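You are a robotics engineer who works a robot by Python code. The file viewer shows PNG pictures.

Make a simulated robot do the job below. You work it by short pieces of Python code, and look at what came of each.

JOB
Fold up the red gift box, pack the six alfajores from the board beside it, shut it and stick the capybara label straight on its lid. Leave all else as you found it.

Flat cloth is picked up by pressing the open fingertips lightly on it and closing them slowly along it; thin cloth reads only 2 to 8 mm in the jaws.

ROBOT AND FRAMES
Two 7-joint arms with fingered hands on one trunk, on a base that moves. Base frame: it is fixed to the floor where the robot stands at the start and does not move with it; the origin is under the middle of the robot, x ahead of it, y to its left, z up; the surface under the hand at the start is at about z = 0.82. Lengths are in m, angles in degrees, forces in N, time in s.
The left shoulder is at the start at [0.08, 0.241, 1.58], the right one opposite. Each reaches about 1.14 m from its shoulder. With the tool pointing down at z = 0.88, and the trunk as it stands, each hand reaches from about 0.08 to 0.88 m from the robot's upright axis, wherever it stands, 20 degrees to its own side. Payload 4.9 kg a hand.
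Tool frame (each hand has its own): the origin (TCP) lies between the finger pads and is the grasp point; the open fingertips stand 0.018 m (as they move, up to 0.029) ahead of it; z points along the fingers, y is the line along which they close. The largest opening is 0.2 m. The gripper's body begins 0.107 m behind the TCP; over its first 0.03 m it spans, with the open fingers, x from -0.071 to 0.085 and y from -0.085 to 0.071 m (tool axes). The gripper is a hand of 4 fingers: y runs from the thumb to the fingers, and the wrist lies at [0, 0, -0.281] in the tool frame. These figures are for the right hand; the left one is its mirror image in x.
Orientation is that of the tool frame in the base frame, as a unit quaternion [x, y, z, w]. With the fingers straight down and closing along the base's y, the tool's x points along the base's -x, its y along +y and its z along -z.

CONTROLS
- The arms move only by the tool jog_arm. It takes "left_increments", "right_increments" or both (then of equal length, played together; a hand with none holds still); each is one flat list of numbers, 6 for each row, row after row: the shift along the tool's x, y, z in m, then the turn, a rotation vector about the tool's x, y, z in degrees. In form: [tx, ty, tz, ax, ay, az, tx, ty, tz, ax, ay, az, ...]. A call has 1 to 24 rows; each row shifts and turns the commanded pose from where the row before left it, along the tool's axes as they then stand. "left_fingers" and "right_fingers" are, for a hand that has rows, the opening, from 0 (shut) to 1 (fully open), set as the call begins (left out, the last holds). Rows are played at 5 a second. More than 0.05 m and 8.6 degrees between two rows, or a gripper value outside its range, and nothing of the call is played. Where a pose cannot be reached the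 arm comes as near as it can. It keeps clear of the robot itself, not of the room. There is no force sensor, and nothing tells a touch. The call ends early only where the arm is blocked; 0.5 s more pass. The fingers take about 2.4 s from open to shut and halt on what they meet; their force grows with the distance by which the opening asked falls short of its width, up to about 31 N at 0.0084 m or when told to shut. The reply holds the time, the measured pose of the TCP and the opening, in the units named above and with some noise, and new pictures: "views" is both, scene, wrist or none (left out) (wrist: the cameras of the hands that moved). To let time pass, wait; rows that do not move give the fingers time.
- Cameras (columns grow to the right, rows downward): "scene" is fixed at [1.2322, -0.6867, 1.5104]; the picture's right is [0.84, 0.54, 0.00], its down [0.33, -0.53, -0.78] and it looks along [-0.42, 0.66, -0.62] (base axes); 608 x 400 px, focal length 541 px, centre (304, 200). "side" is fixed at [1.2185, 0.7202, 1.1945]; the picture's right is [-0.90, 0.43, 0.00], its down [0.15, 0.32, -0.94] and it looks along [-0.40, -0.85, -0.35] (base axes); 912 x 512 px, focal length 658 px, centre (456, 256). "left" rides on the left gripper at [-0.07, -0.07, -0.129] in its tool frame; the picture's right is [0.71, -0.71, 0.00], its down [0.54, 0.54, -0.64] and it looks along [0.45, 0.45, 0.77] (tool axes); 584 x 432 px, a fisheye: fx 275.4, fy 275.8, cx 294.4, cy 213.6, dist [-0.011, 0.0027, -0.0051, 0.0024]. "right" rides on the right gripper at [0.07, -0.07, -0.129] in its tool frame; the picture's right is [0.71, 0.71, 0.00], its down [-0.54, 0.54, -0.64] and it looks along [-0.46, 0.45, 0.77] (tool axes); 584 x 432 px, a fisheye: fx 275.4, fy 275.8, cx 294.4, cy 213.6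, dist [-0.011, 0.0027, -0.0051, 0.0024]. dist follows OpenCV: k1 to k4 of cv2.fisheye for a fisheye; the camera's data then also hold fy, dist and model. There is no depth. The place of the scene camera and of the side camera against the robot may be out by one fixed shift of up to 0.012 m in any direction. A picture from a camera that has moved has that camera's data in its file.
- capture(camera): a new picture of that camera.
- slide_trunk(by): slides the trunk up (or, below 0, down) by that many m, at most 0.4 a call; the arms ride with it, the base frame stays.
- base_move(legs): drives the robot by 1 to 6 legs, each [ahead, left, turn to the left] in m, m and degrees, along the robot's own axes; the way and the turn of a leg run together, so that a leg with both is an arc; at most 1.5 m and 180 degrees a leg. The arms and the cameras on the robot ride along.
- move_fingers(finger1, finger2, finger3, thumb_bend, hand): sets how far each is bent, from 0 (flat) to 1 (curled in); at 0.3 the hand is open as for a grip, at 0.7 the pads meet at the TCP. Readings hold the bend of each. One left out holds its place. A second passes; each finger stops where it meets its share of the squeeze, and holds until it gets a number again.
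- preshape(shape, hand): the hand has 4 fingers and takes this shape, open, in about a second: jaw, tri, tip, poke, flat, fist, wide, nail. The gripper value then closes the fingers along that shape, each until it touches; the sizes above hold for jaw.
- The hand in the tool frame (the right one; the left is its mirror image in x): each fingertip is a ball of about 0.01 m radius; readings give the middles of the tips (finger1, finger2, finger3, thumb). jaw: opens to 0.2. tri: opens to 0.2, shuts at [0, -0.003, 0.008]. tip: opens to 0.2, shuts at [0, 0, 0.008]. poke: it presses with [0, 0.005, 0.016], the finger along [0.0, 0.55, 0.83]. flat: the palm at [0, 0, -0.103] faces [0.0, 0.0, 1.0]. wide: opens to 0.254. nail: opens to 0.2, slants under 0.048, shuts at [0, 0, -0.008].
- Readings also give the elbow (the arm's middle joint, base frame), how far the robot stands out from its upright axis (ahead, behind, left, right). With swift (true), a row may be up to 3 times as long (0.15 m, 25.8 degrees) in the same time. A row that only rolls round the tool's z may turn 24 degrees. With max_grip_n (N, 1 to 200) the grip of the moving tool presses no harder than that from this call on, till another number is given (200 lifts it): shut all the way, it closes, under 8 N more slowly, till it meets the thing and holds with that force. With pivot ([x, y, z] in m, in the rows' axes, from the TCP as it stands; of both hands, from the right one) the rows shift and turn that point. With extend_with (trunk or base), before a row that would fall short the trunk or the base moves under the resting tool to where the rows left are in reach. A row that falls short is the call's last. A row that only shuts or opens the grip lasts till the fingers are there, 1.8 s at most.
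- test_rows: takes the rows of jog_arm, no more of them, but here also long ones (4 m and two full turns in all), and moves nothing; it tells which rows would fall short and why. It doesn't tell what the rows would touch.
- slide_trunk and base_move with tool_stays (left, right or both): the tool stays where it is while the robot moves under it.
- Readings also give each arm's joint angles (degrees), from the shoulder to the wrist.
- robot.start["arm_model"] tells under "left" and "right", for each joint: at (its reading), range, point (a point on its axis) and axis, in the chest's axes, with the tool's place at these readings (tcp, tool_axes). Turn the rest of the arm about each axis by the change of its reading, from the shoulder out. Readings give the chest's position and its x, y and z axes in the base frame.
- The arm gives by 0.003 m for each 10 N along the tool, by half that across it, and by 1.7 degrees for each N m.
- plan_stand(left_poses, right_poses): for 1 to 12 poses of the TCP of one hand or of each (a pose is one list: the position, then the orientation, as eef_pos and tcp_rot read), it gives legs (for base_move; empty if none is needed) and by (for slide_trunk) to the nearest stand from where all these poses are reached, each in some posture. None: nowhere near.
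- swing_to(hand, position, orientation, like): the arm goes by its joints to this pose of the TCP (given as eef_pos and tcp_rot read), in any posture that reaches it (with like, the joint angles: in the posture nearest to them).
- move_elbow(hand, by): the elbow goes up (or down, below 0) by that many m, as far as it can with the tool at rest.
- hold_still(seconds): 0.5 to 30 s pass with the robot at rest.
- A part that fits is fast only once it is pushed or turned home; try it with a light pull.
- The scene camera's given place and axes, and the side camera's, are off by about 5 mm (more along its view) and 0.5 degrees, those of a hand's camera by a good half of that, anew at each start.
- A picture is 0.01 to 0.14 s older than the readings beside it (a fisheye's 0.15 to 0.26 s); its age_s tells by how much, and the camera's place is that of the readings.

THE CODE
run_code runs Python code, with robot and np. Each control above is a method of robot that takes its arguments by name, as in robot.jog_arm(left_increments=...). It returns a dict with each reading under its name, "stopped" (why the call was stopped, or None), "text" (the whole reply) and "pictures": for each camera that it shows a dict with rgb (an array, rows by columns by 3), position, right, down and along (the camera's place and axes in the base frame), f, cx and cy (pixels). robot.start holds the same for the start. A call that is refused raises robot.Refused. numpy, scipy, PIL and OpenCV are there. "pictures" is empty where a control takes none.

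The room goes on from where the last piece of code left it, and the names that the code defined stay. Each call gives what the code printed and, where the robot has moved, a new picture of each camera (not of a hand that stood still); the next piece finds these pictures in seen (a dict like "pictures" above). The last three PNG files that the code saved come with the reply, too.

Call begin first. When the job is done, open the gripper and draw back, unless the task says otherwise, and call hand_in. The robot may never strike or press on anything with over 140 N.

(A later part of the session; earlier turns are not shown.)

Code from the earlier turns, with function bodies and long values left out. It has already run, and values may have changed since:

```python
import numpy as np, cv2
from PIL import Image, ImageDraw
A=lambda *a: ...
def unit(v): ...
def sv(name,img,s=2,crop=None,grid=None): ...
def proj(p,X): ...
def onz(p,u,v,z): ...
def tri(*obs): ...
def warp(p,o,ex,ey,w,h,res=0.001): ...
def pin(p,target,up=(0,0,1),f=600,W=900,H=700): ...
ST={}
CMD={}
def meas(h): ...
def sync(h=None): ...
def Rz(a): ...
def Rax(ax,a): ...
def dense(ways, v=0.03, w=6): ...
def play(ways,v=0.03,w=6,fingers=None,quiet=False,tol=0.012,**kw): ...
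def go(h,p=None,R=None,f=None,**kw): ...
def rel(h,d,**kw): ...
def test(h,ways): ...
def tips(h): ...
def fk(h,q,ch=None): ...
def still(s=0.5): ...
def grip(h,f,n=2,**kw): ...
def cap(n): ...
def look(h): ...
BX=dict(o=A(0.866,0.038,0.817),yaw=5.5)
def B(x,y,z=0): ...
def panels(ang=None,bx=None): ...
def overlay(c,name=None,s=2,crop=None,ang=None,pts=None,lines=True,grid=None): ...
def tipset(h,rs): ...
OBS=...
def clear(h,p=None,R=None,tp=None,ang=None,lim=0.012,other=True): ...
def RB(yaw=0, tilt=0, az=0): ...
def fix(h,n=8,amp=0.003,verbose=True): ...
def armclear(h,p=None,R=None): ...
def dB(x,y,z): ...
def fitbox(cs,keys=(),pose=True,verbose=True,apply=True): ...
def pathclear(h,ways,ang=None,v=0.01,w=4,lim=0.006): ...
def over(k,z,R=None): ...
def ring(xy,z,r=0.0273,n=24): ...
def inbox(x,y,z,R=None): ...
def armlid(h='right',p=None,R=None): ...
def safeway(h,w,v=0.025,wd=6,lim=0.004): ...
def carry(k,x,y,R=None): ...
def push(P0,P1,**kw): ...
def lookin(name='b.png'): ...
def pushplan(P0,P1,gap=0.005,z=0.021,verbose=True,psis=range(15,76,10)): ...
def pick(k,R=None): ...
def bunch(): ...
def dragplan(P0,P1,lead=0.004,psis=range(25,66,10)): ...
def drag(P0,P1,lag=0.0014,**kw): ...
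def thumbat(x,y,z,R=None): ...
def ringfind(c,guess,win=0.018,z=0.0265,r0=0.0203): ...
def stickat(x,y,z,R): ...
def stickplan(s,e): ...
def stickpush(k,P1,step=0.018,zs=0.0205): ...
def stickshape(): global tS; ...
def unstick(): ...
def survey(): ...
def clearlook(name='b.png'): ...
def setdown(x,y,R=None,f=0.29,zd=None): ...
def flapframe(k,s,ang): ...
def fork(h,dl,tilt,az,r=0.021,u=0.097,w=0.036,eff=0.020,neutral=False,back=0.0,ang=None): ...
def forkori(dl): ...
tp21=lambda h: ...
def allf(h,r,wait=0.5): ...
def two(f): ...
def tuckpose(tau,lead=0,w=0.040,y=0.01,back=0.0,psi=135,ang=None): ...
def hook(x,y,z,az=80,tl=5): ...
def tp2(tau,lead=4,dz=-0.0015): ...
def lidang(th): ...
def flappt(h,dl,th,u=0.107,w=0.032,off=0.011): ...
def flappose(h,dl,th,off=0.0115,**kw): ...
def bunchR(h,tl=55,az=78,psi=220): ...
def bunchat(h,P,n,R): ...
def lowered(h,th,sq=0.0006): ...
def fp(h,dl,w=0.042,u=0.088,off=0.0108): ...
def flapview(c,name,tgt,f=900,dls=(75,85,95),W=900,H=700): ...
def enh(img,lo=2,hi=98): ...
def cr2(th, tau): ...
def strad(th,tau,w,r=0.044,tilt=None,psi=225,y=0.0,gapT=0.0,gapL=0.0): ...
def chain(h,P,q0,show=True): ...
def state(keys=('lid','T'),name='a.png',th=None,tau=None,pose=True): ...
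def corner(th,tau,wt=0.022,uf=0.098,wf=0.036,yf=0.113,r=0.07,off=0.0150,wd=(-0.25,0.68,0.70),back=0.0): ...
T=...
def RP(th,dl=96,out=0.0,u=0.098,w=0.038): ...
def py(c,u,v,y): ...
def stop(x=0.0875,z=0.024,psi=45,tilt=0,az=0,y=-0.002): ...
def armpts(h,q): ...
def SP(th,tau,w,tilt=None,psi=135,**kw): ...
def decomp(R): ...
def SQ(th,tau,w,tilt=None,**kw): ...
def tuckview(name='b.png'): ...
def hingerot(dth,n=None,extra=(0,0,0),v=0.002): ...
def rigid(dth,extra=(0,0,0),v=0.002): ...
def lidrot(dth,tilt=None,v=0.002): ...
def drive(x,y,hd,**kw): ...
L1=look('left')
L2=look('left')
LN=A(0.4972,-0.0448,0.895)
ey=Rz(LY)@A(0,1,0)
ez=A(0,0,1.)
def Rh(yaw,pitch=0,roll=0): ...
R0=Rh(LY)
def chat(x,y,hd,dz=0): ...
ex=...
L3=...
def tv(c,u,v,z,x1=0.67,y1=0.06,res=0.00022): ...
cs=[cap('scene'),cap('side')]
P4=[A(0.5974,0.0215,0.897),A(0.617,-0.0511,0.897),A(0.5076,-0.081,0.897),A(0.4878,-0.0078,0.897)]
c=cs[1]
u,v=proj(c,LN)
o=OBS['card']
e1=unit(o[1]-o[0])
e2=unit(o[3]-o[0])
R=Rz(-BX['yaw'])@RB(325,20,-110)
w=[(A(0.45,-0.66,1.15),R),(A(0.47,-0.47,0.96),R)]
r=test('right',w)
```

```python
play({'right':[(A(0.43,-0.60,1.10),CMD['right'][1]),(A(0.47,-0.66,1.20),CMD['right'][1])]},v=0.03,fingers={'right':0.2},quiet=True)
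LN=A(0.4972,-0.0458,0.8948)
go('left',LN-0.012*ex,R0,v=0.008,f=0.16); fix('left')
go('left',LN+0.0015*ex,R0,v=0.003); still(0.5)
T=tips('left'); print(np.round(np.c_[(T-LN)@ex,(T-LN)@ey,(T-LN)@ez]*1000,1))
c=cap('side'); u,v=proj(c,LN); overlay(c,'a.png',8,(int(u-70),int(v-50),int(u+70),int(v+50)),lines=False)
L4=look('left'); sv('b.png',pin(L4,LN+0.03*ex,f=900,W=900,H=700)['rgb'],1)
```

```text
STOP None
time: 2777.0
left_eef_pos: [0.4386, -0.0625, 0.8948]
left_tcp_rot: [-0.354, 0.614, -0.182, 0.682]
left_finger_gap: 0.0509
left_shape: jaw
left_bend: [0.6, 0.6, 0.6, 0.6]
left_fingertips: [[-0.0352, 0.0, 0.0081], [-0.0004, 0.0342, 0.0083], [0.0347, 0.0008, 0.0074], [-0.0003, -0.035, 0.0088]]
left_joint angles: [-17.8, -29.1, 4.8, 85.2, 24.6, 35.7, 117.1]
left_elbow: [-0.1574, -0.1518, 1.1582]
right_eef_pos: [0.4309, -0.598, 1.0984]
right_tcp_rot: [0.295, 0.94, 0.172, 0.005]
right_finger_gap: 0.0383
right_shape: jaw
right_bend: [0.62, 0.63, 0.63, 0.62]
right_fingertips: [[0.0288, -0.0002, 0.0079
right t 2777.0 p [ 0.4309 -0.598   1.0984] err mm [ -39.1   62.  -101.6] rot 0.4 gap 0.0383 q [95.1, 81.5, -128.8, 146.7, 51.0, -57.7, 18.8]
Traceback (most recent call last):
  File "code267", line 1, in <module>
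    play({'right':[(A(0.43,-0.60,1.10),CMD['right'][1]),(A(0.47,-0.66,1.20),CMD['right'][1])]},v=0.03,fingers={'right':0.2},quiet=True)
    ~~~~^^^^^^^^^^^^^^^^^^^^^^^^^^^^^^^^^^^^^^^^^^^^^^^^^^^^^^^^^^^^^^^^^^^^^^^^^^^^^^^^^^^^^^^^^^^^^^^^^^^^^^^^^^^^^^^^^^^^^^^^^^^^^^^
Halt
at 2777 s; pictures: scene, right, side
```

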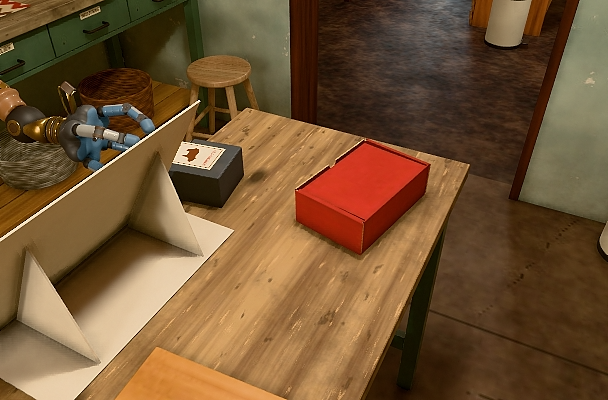

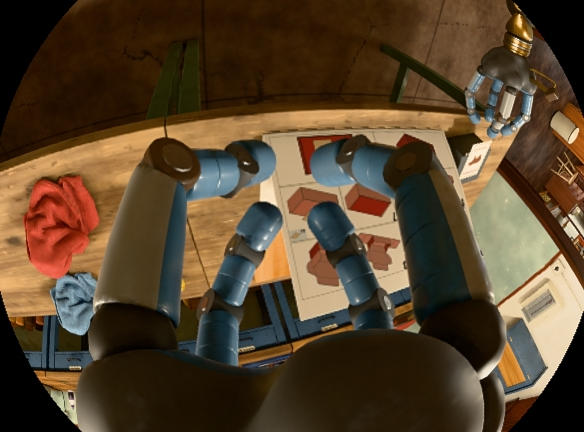

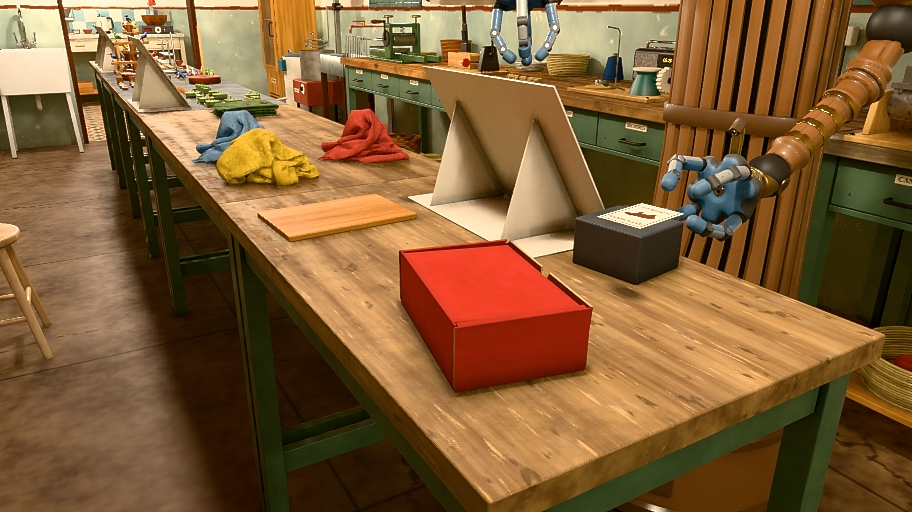

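```python
sync('right'); R=CMD['right'][1]
w=[(A(0.52,-0.60,1.16),R),(A(0.60,-0.58,1.23),R)]
r=test('right',w)
if 'every row' in r['text']: play({'right':w},v=0.03)
LN=A(0.4972,-0.0458,0.8948)
go('left',LN-0.014*ex,R0,v=0.008,f=0.16); fix('left')
go('left',LN+0.0015*ex,R0,v=0.003); still(0.5)
T=tips('left'); print(np.round(np.c_[(T-LN)@ex,(T-LN)@ey,(T-LN)@ez]*1000,1))
c=cap('side'); u,v=proj(c,LN); overlay(c,'a.png',8,(int(u-70),int(v-50),int(u+70),int(v+50)),lines=False)
L4=look('left'); sv('b.png',pin(L4,LN+0.03*ex,f=900,W=900,H=700)['rgb'],1)
```

```text
every row is in reach
right fingertips at the last pose, as now bent (base frame): [[0.577, -0.564, 1.227], [0.616, -0.559, 1.233], [0.624, -0.596, 1.222], [0.584, -0.603, 1.214]]
right t 2779.1 p [ 0.5984 -0.583   1.2325] err mm [-1.6 -3.   2.5] rot 0.0 gap 0.0392 q [81.1, 92.6, -102.6, 132.2, 85.2, -59.3, 10.3]
left t 2780.8 p [ 0.4818 -0.0513  0.8928] err mm [-1.9 -1.8 -2. ] rot 0.3 gap 0.0299 q [-18.8, -24.6, 6.9, 82.7, 24.1, 33.3, 117.4]
fix left [-1.  -1.4 -0.1] [-0.09 -0.01 -0.02] sd [0.9 0.7 0.5] [0.12 0.14 0.09]
left t 2791.8 p [ 0.4995 -0.044   0.8942] err mm [ 0.9  1.4 -0.6] rot 0.2 gap 0.0324 q [-19.8, -22.5, 8.5, 81.4, 23.7, 32.7, 118.2]
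[[  9.5  19.   17.3]
 [ 11.2  18.2 -18.8]
 [  9.9 -16.8 -19.9]
 [ 11.5 -16.8  18.2]]
at 2793 s; pictures: scene, right, left, side, a.png, b.png
```

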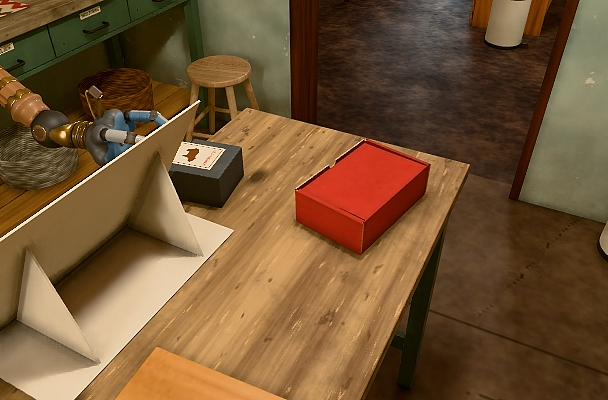

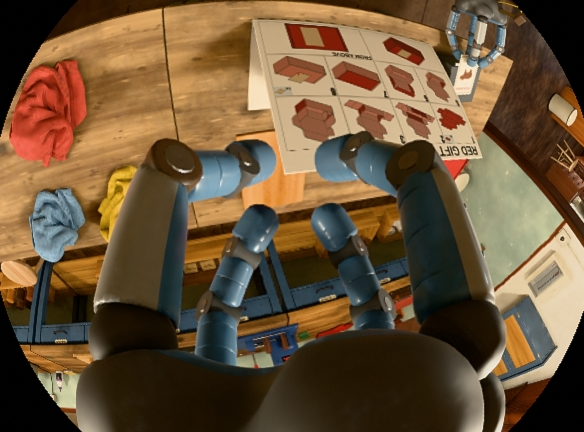

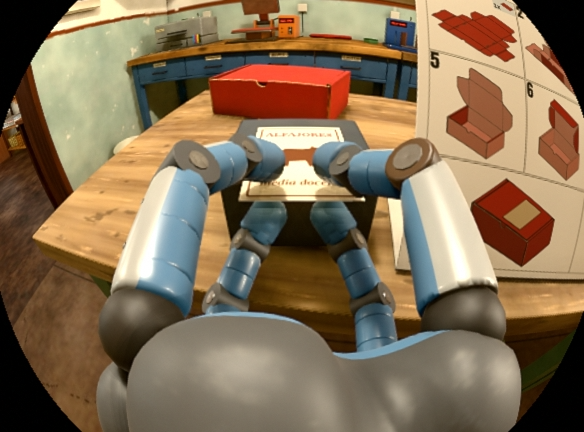

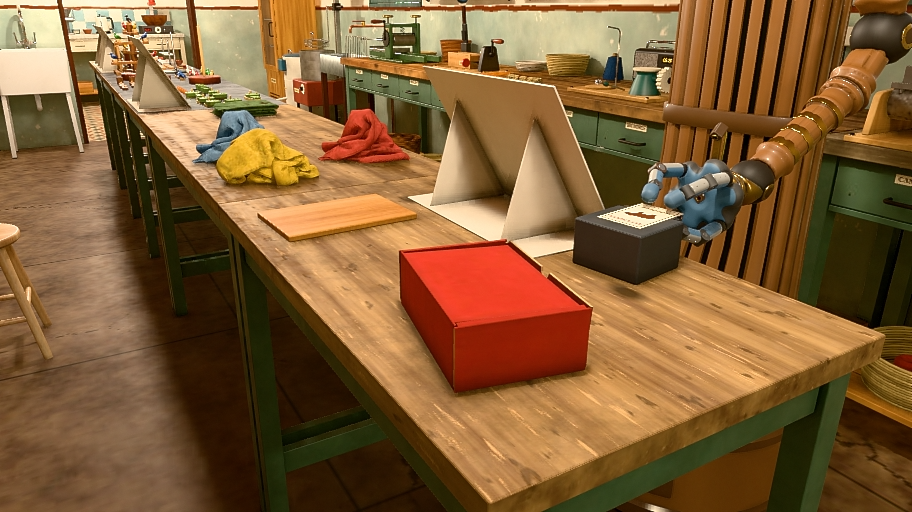

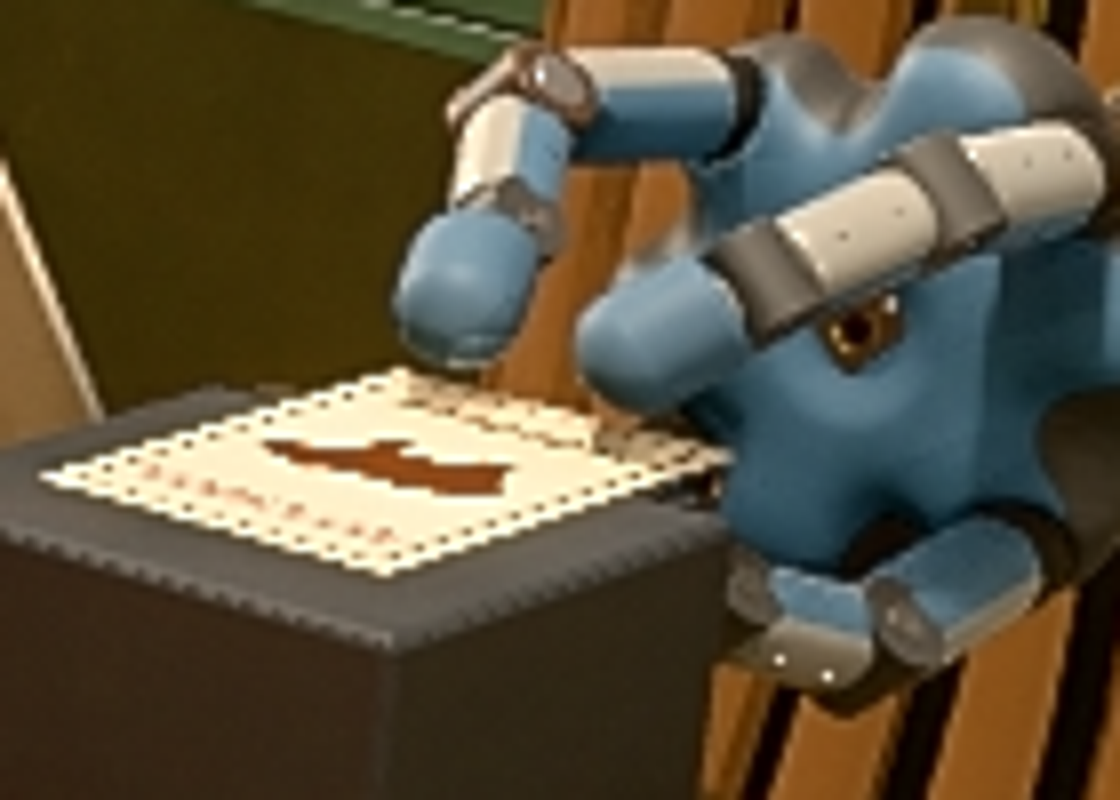

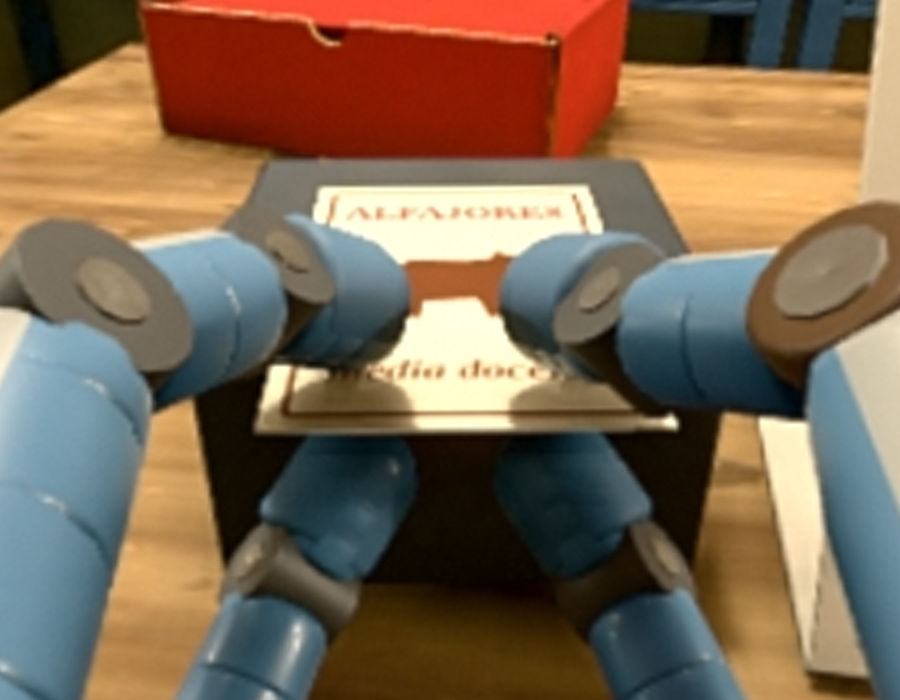

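```python
pv=pin(L4,LN+0.03*ex,f=900,W=900,H=700)
for u,v in [(255,431),(678,426),(320,186),(588,185)]:
    X=onz(pv,u,v,0.895); print(np.round(A((X-LN)@ex,(X-LN)@ey)*1000,1))
rel('left',0.0008*ez,v=0.001,quiet=True)
grip('left',0.08,n=2,max_grip_n=12); grip('left',0.0,n=3,max_grip_n=12); still(1.0)
T=tips('left'); print(np.round(np.c_[(T-LN)@ex,(T-LN)@ey,(T-LN)@ez]*1000,1),ST['left_finger_gap'])
L5=look('left'); a=pin(L5,LN+0.03*ex,f=900,W=900,H=700)['rgb']
rel('left',0.004*ez,v=0.001); still(0.5)
L6=look('left'); sv('b.png',np.hstack([a,pin(L6,LN+0.03*ex+0.004*ez,f=900,W=900,H=700)['rgb']]),1)
c=cap('side'); u,v=proj(c,LN); overlay(c,'a.png',8,(int(u-80),int(v-50),int(u+60),int(v+50)),lines=False)
```

```text
[ 2.7 35.4]
[  3.5 -41.2]
[118.7  36.9]
[118.8 -40.7]
[[ 7.6  7.5  8.5]
 [ 9.   6.2 -3.5]
 [ 9.1 -7.6 -5.7]
 [ 8.6 -9.  10.3]] 0.0051
left t 2799.5 p [ 0.4983 -0.0451  0.9003] err mm [-0.3  0.3  0.7] rot 0.2 gap 0.0051 q [-19.4, -23.1, 8.1, 82.6, 24.0, 32.1, 117.8]
at 2800 s; pictures: scene, left, side, b.png, a.png
```

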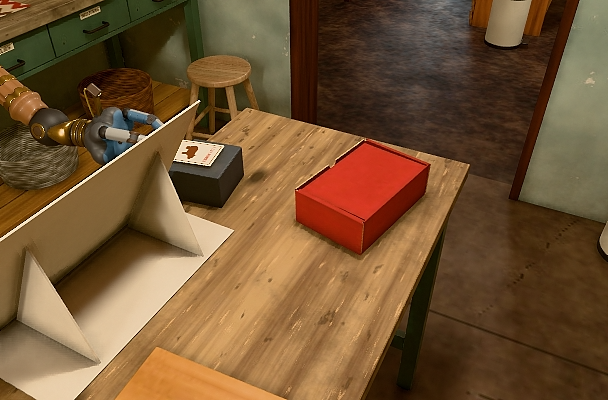

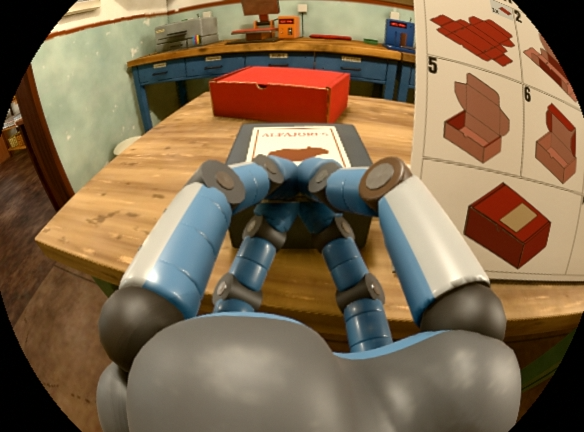

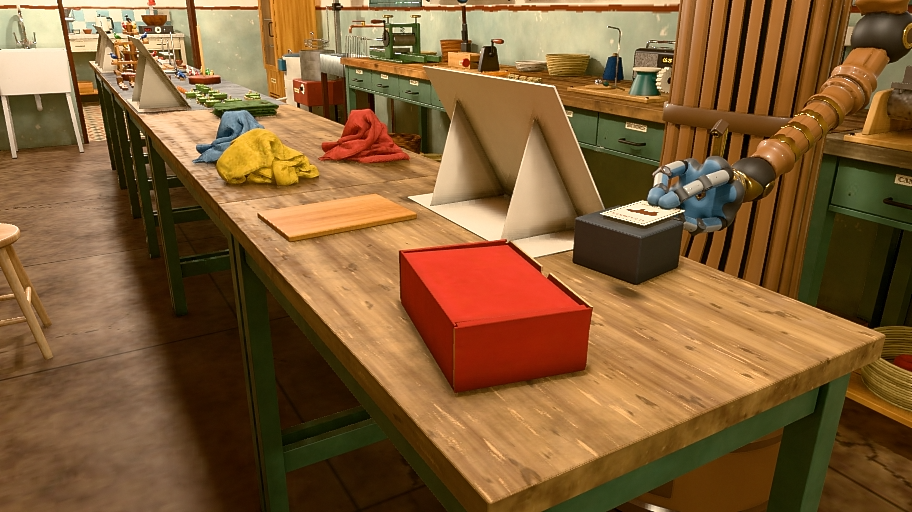

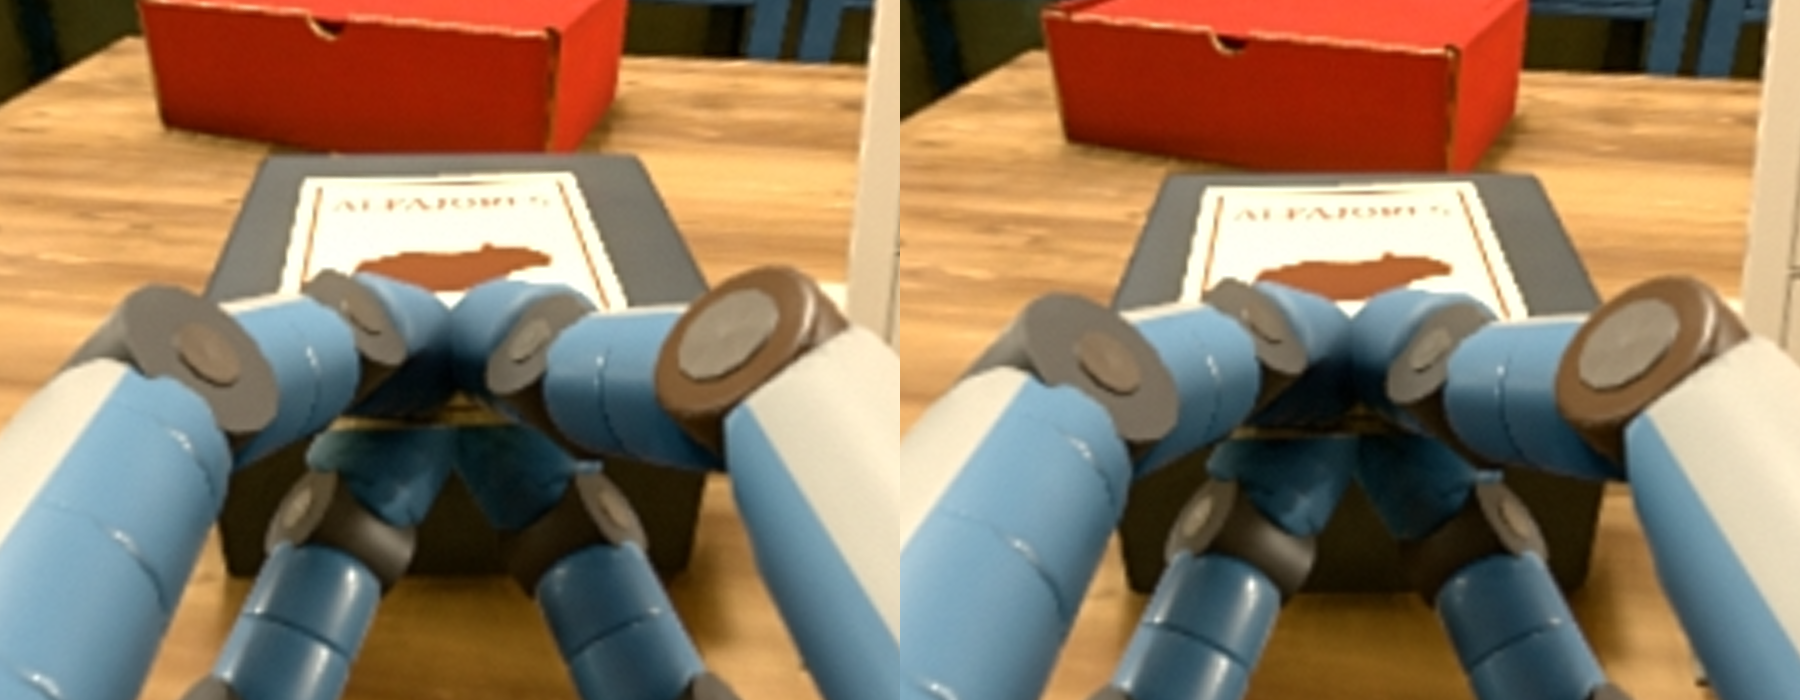

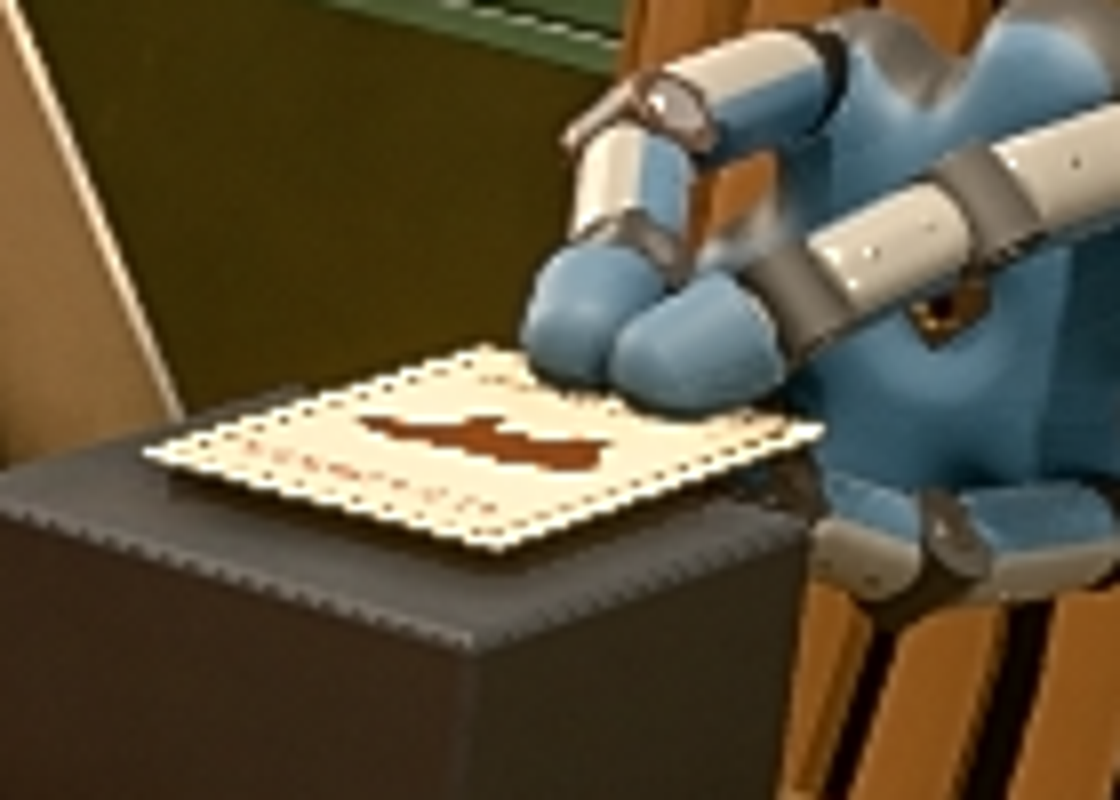

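```python
rel('left',0.03*ez,v=0.004,quiet=True); still(0.5)
a=cap('left')['rgb']; still(5.0); b=cap('left')['rgb']
sv('a.png',np.hstack([a[100:260,200:400],b[100:260,200:400]]),4); print(ST['left_fingertips'])
w=[(A(0.50,0.0,1.0),R0),(A(0.50,0.06,1.03),R0)]
r=test('left',w)
play({'left':w},v=0.012)
c=cap('left')['rgb']; sv('a.png',np.hstack([a[100:260,200:400],b[100:260,200:400],c[100:260,200:400]]),3); print(ST['left_fingertips'])
```

```text
[[-0.0105, 0.0011, 0.0058], [-0.0011, 0.0087, 0.0072], [0.01, -0.0007, 0.0064], [0.0, -0.0118, 0.0068]]
every row is in reach
left fingertips at the last pose, as now bent (base frame): [[0.503, 0.069, 1.037], [0.505, 0.069, 1.025], [0.508, 0.055, 1.024], [0.508, 0.054, 1.039]]
left t 2810.9 p [0.5015 0.0594 1.0317] err mm [ 1.5 -0.6  1.7] rot 0.3 gap 0.0052 q [-27.7, -29.9, 25.3, 104.0, 25.5, 13.6, 122.7]
[[-0.0105, 0.0011, 0.0058], [-0.0011, 0.0087, 0.0072], [0.01, -0.0007, 0.0064], [0.0, -0.0118, 0.0068]]
at 2811 s; pictures: scene, left, side, a.png
```

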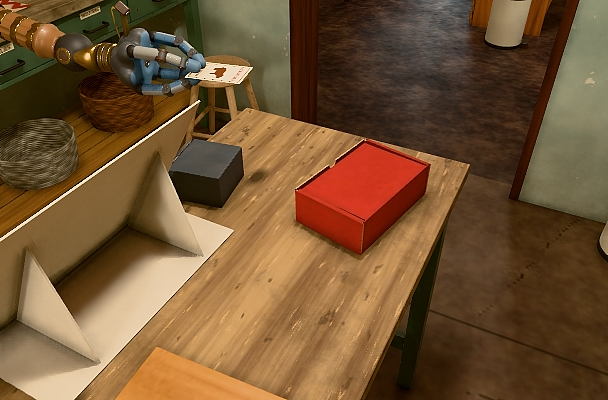

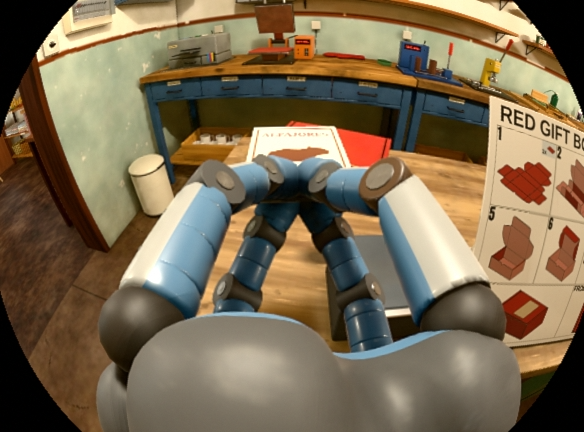

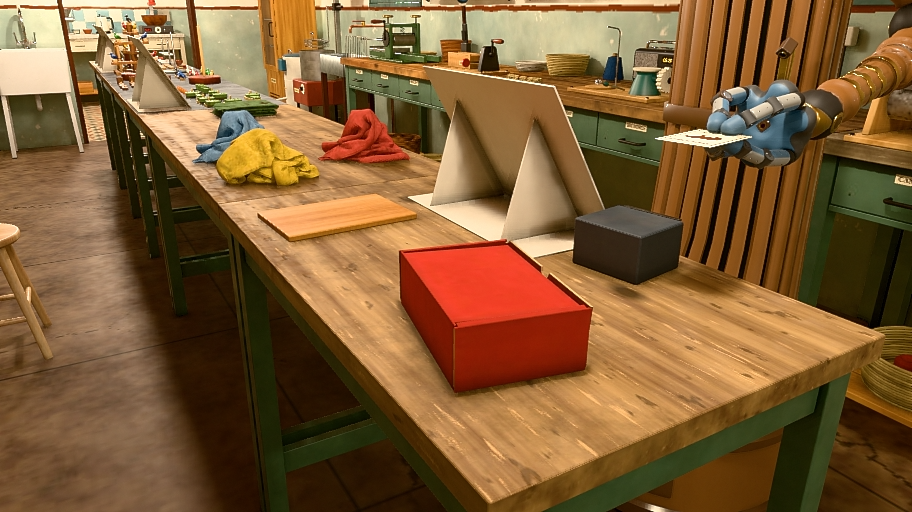

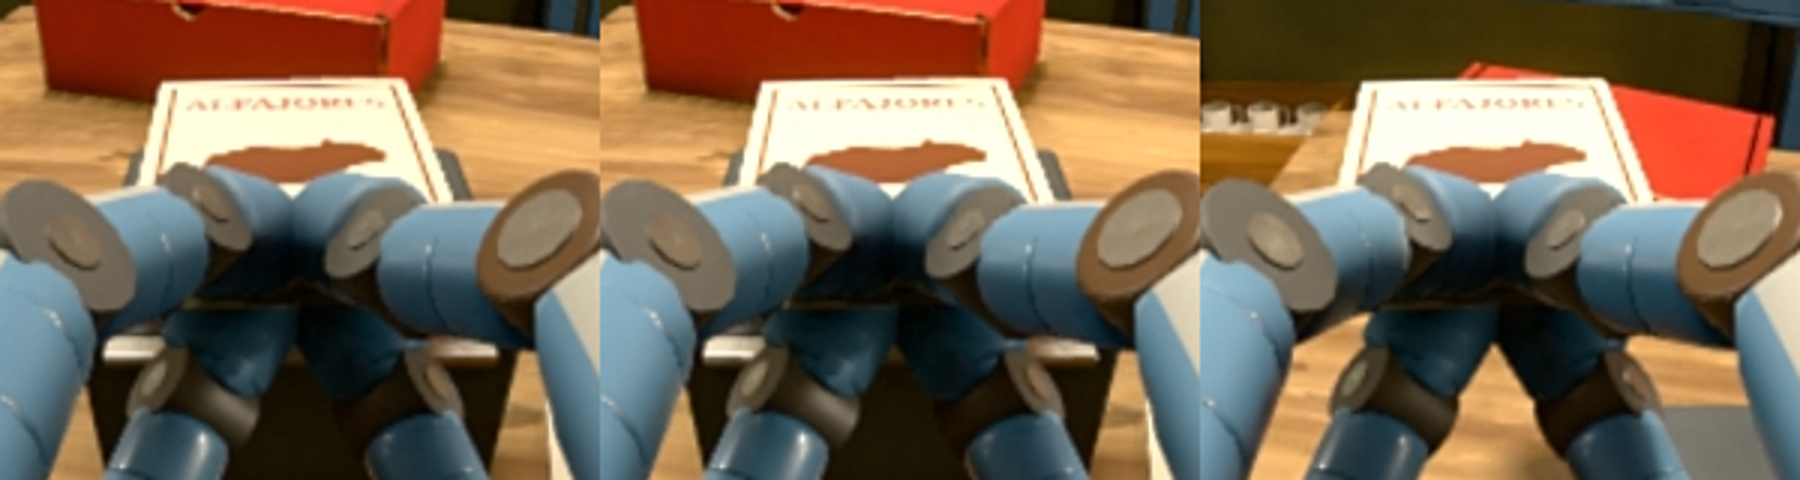

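```python
drive(0.20,-0.10,0)
print(ST['left_joint angles'],ST['right_joint angles'],ST['left_fingertips'])
cs=[cap('scene'),cap('side')]; fitbox(cs,())
sv('a.png',cap('left')['rgb'][100:260,200:400],4)
```

```text
None [0.1999, -0.0964, 0.9] [0.789 0.25  1.031] [ 0.732 -0.399  1.232]
[-27.6, -29.8, 25.3, 103.9, 25.4, 13.7, 122.6] [81.3, 92.4, -102.6, 132.3, 85.1, -59.1, 10.1] [[-0.0105, 0.0011, 0.0058], [-0.0011, 0.0087, 0.0072], [0.0106, -0.0008, 0.0083], [0.0, -0.0118, 0.0068]]
fit cost 643->643 shift mm [0. 0.] o [0.8836 0.0875 0.817 ] yaw -6.70 {}
at 2815 s; pictures: scene, right, left, side, a.png
```

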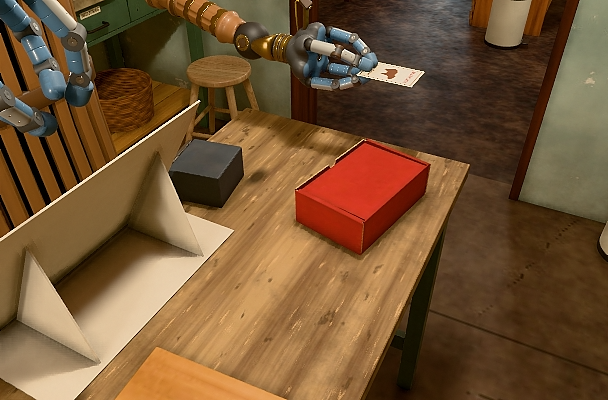

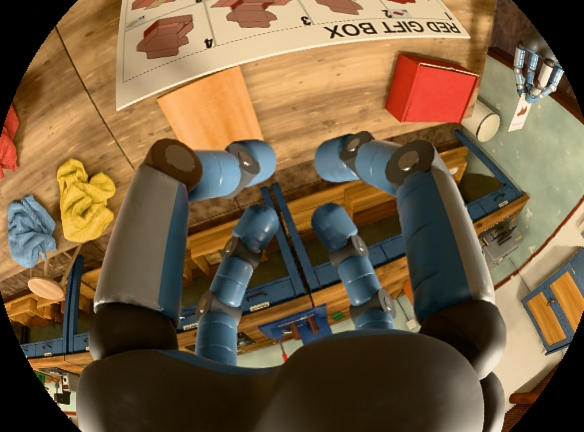

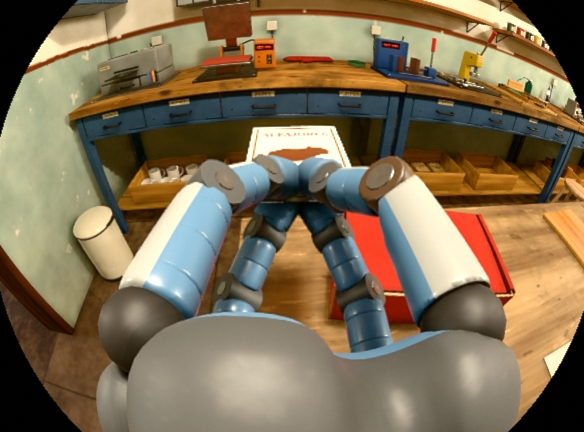

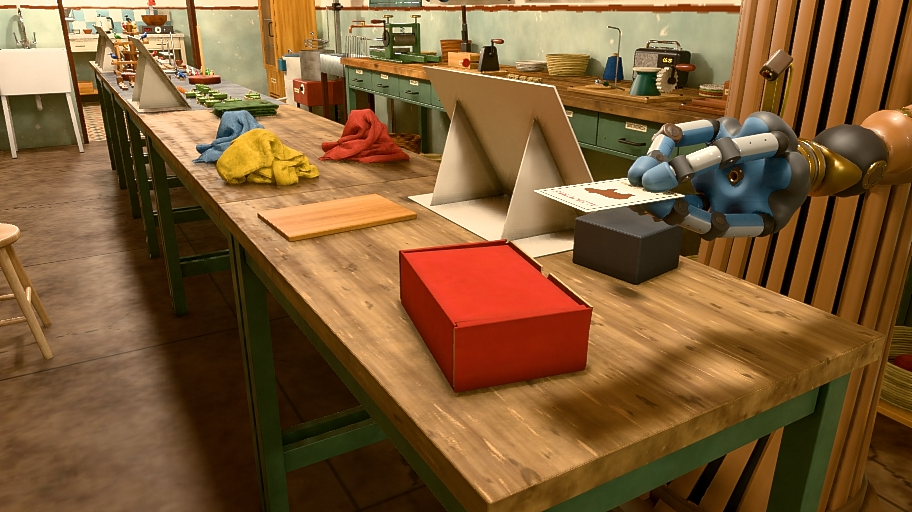

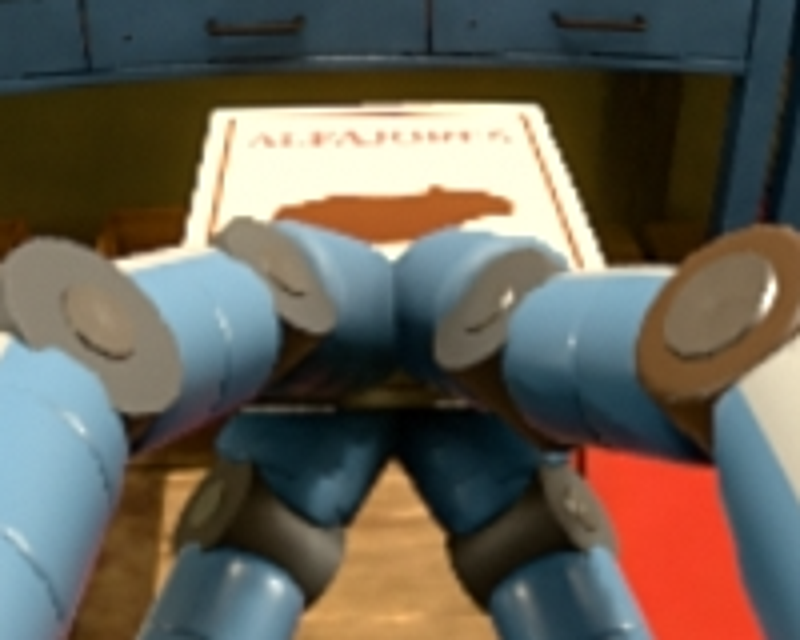

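```python
LW,LL=0.0755,0.1135
upT=A(-1,-1,0)/np.sqrt(2); aT=A(0,0,1.); sT=np.cross(upT,aT)
LR=np.array([aT,sT,upT]).T; LO=A(0,0,0.001)+0.001*upT     # label frame in tool: origin = middle of near edge
def labpts(p=None,R=None):
    if p is None: p,R=meas('left')
    return np.array([p+R@(LO+LR@A(a,b,0)) for a,b in [(LL,LW/2),(LL,-LW/2),(0,-LW/2),(0,LW/2)]])
def labpose(xf,y,zf,al,yaw=0,roll=0):
    # middle of the far edge at box (xf,y,zf), label pitched nose-down by al
    Q=Rz(BX['yaw']+yaw)@Rax([0,1,0],al)@Rax([1,0,0],roll); R=Q@LR.T
    return B(xf,y,zf)-R@(LO+LR@A(LL,0,0)),R
PH=labpose(0.057,-0.021,0.104,19)
w=[(PH[0]+A(0,0.05,0.05),PH[1]),PH]
r=test('left',w); print(pathclear('left',w),[np.round(q).tolist() for q in chain('left',w+[labpose(0.057,-0.021,0.074,19)],ST['left_joint angles'],False)])
play({'left':w},v=0.012,w=2.5); fix('left')
Rv=RB(45,0,0)
w=[(B(0.03,-0.30,0.36),Rv),(B(0.045,-0.14,0.26),Rv),(B(0.045,-0.01,0.21),Rv)]
r=test('right',w); print([armclear('right',*x) for x in w],clear('right',*w[-1],tipset('right',[0.11]*4)))
```

```text
every row is in reach
left fingertips at the last pose, as now bent (base frame): [[0.839, 0.078, 0.961], [0.836, 0.078, 0.949], [0.835, 0.063, 0.948], [0.839, 0.063, 0.962]]
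{} [[-17.0, -21.0, 12.0, 111.0, 10.0, -19.0, 129.0], [-5.0, -19.0, -2.0, 103.0, 0.0, -13.0, 134.0], [-5.0, -18.0, -2.0, 98.0, 0.0, -9.0, 134.0]]
left t 2819.1 p [0.8311 0.0727 0.9578] err mm [1.2 0.  0.5] rot 0.2 gap 0.0051 q [2.0, -20.2, -6.8, 103.7, 9.5, -12.9, 122.4]
fix left [ 1.1 -0.8  0.7] [0.1  0.03 0.16] sd [0.5 0.8 0.6] [0.13 0.06 0.14]
every row is in reach
right fingertips at the last pose, as now bent (base frame): [[0.903, 0.053, 1.019], [0.909, 0.094, 1.019], [0.95, 0.09, 1.019], [0.945, 0.048, 1.019]]
[{'q': [35.0, 91.0, -106.0, 99.0, 89.0, -74.0, -64.0], 'e': np.float64(0.0), 'card': 0.354, 'elbow': [0.67, -0.56, 1.57]}, {'q': [13.0, 82.0, -108.0, 77.0, 86.0, -71.0, -62.0], 'e': np.float64(0.0), 'card': 0.293, 'elbow': [0.72, -0.4, 1.49]}, {'q': [-7.0, 76.0, -104.0, 51.0, 88.0, -70.0, -68.0], 'e': np.float64(0.0), 'card': 0.26, 'elbow': [0.7, -0.24, 1.45]}] {'hand': 31.6}
at 2830 s; pictures: scene, left, side
```

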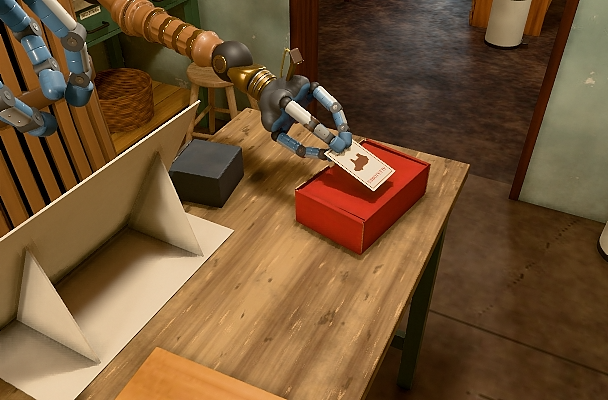

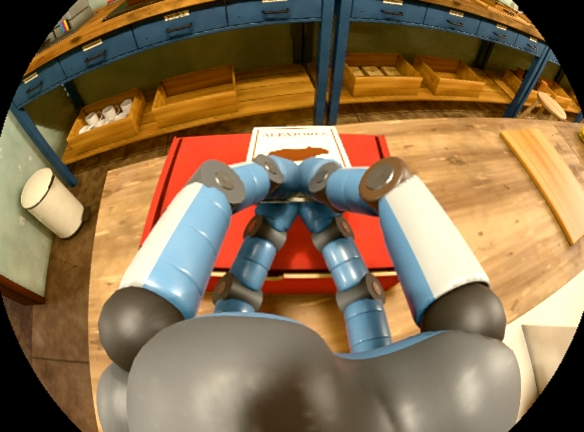

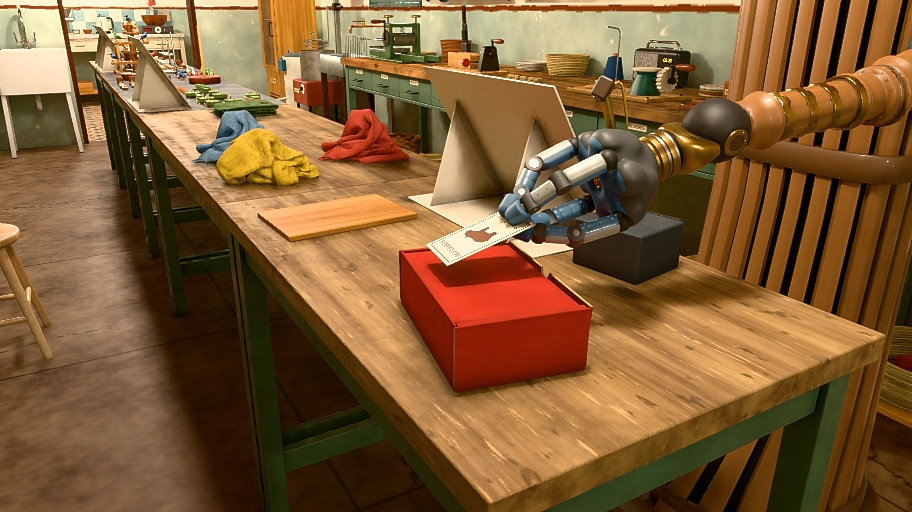

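```python
w=[(B(0.03,-0.30,0.36),Rv),(B(0.055,-0.14,0.26),Rv),(B(0.06,-0.0,0.20),Rv)]
print(clear('right',*w[-1],tipset('right',[0.11]*4)))
play({'right':w},v=0.03,w=7,fingers={'right':1.0},max_grip_n=200); still(1.0)
print(ST['left_fingertips'])
def labviews(name='a.png',lines=True):
    cr=look('right'); cl=look('left'); cs=[cap('scene'),cap('side')]
    P=labpts(); ims=[]; pvs=[]
    for c,f,up in [(cr,1250,dB(1,0,0)),(cl,1100,(0,0,1)),(cs[0],3600,(0,0,1)),(cs[1],3300,(0,0,1))]:
        pv=pin(c,(P.mean(0)+B(0,-0.02,0.075))/2,up=up,f=f,W=900,H=760); pvs.append(pv)
        im=sv(None,pv['rgb'],1,grid=100); d=ImageDraw.Draw(im)
        if lines:
            for u,v in proj(pv,P): d.ellipse([u-2,v-2,u+2,v+2],fill=(0,255,0))
            for k in ('lid','Rr','Lr'):
                for u,v in proj(pv,panels()[k]): d.ellipse([u-2,v-2,u+2,v+2],fill=(0,255,255))
        ims.append(np.array(im))
    sv(name,np.hstack(ims[:2]),1); sv('b.png',np.hstack(ims[2:]),1); return pvs,(cr,cl,*cs)
PV,RAW=labviews()
```

```text
{'hand': 38.0}
right t 2836.6 p [0.9436 0.0812 1.0183] err mm [0.4 0.7 1.3] rot 0.3 gap 0.1994 q [-8.9, 75.0, -104.0, 46.3, 88.1, -69.7, -69.8]
[[-0.0105, 0.0011, 0.0058], [-0.0011, 0.0087, 0.0072], [0.0106, -0.0006, 0.0069], [0.0, -0.0118, 0.0068]]
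at 2839 s; pictures: scene, right, side, a.png, b.png
```

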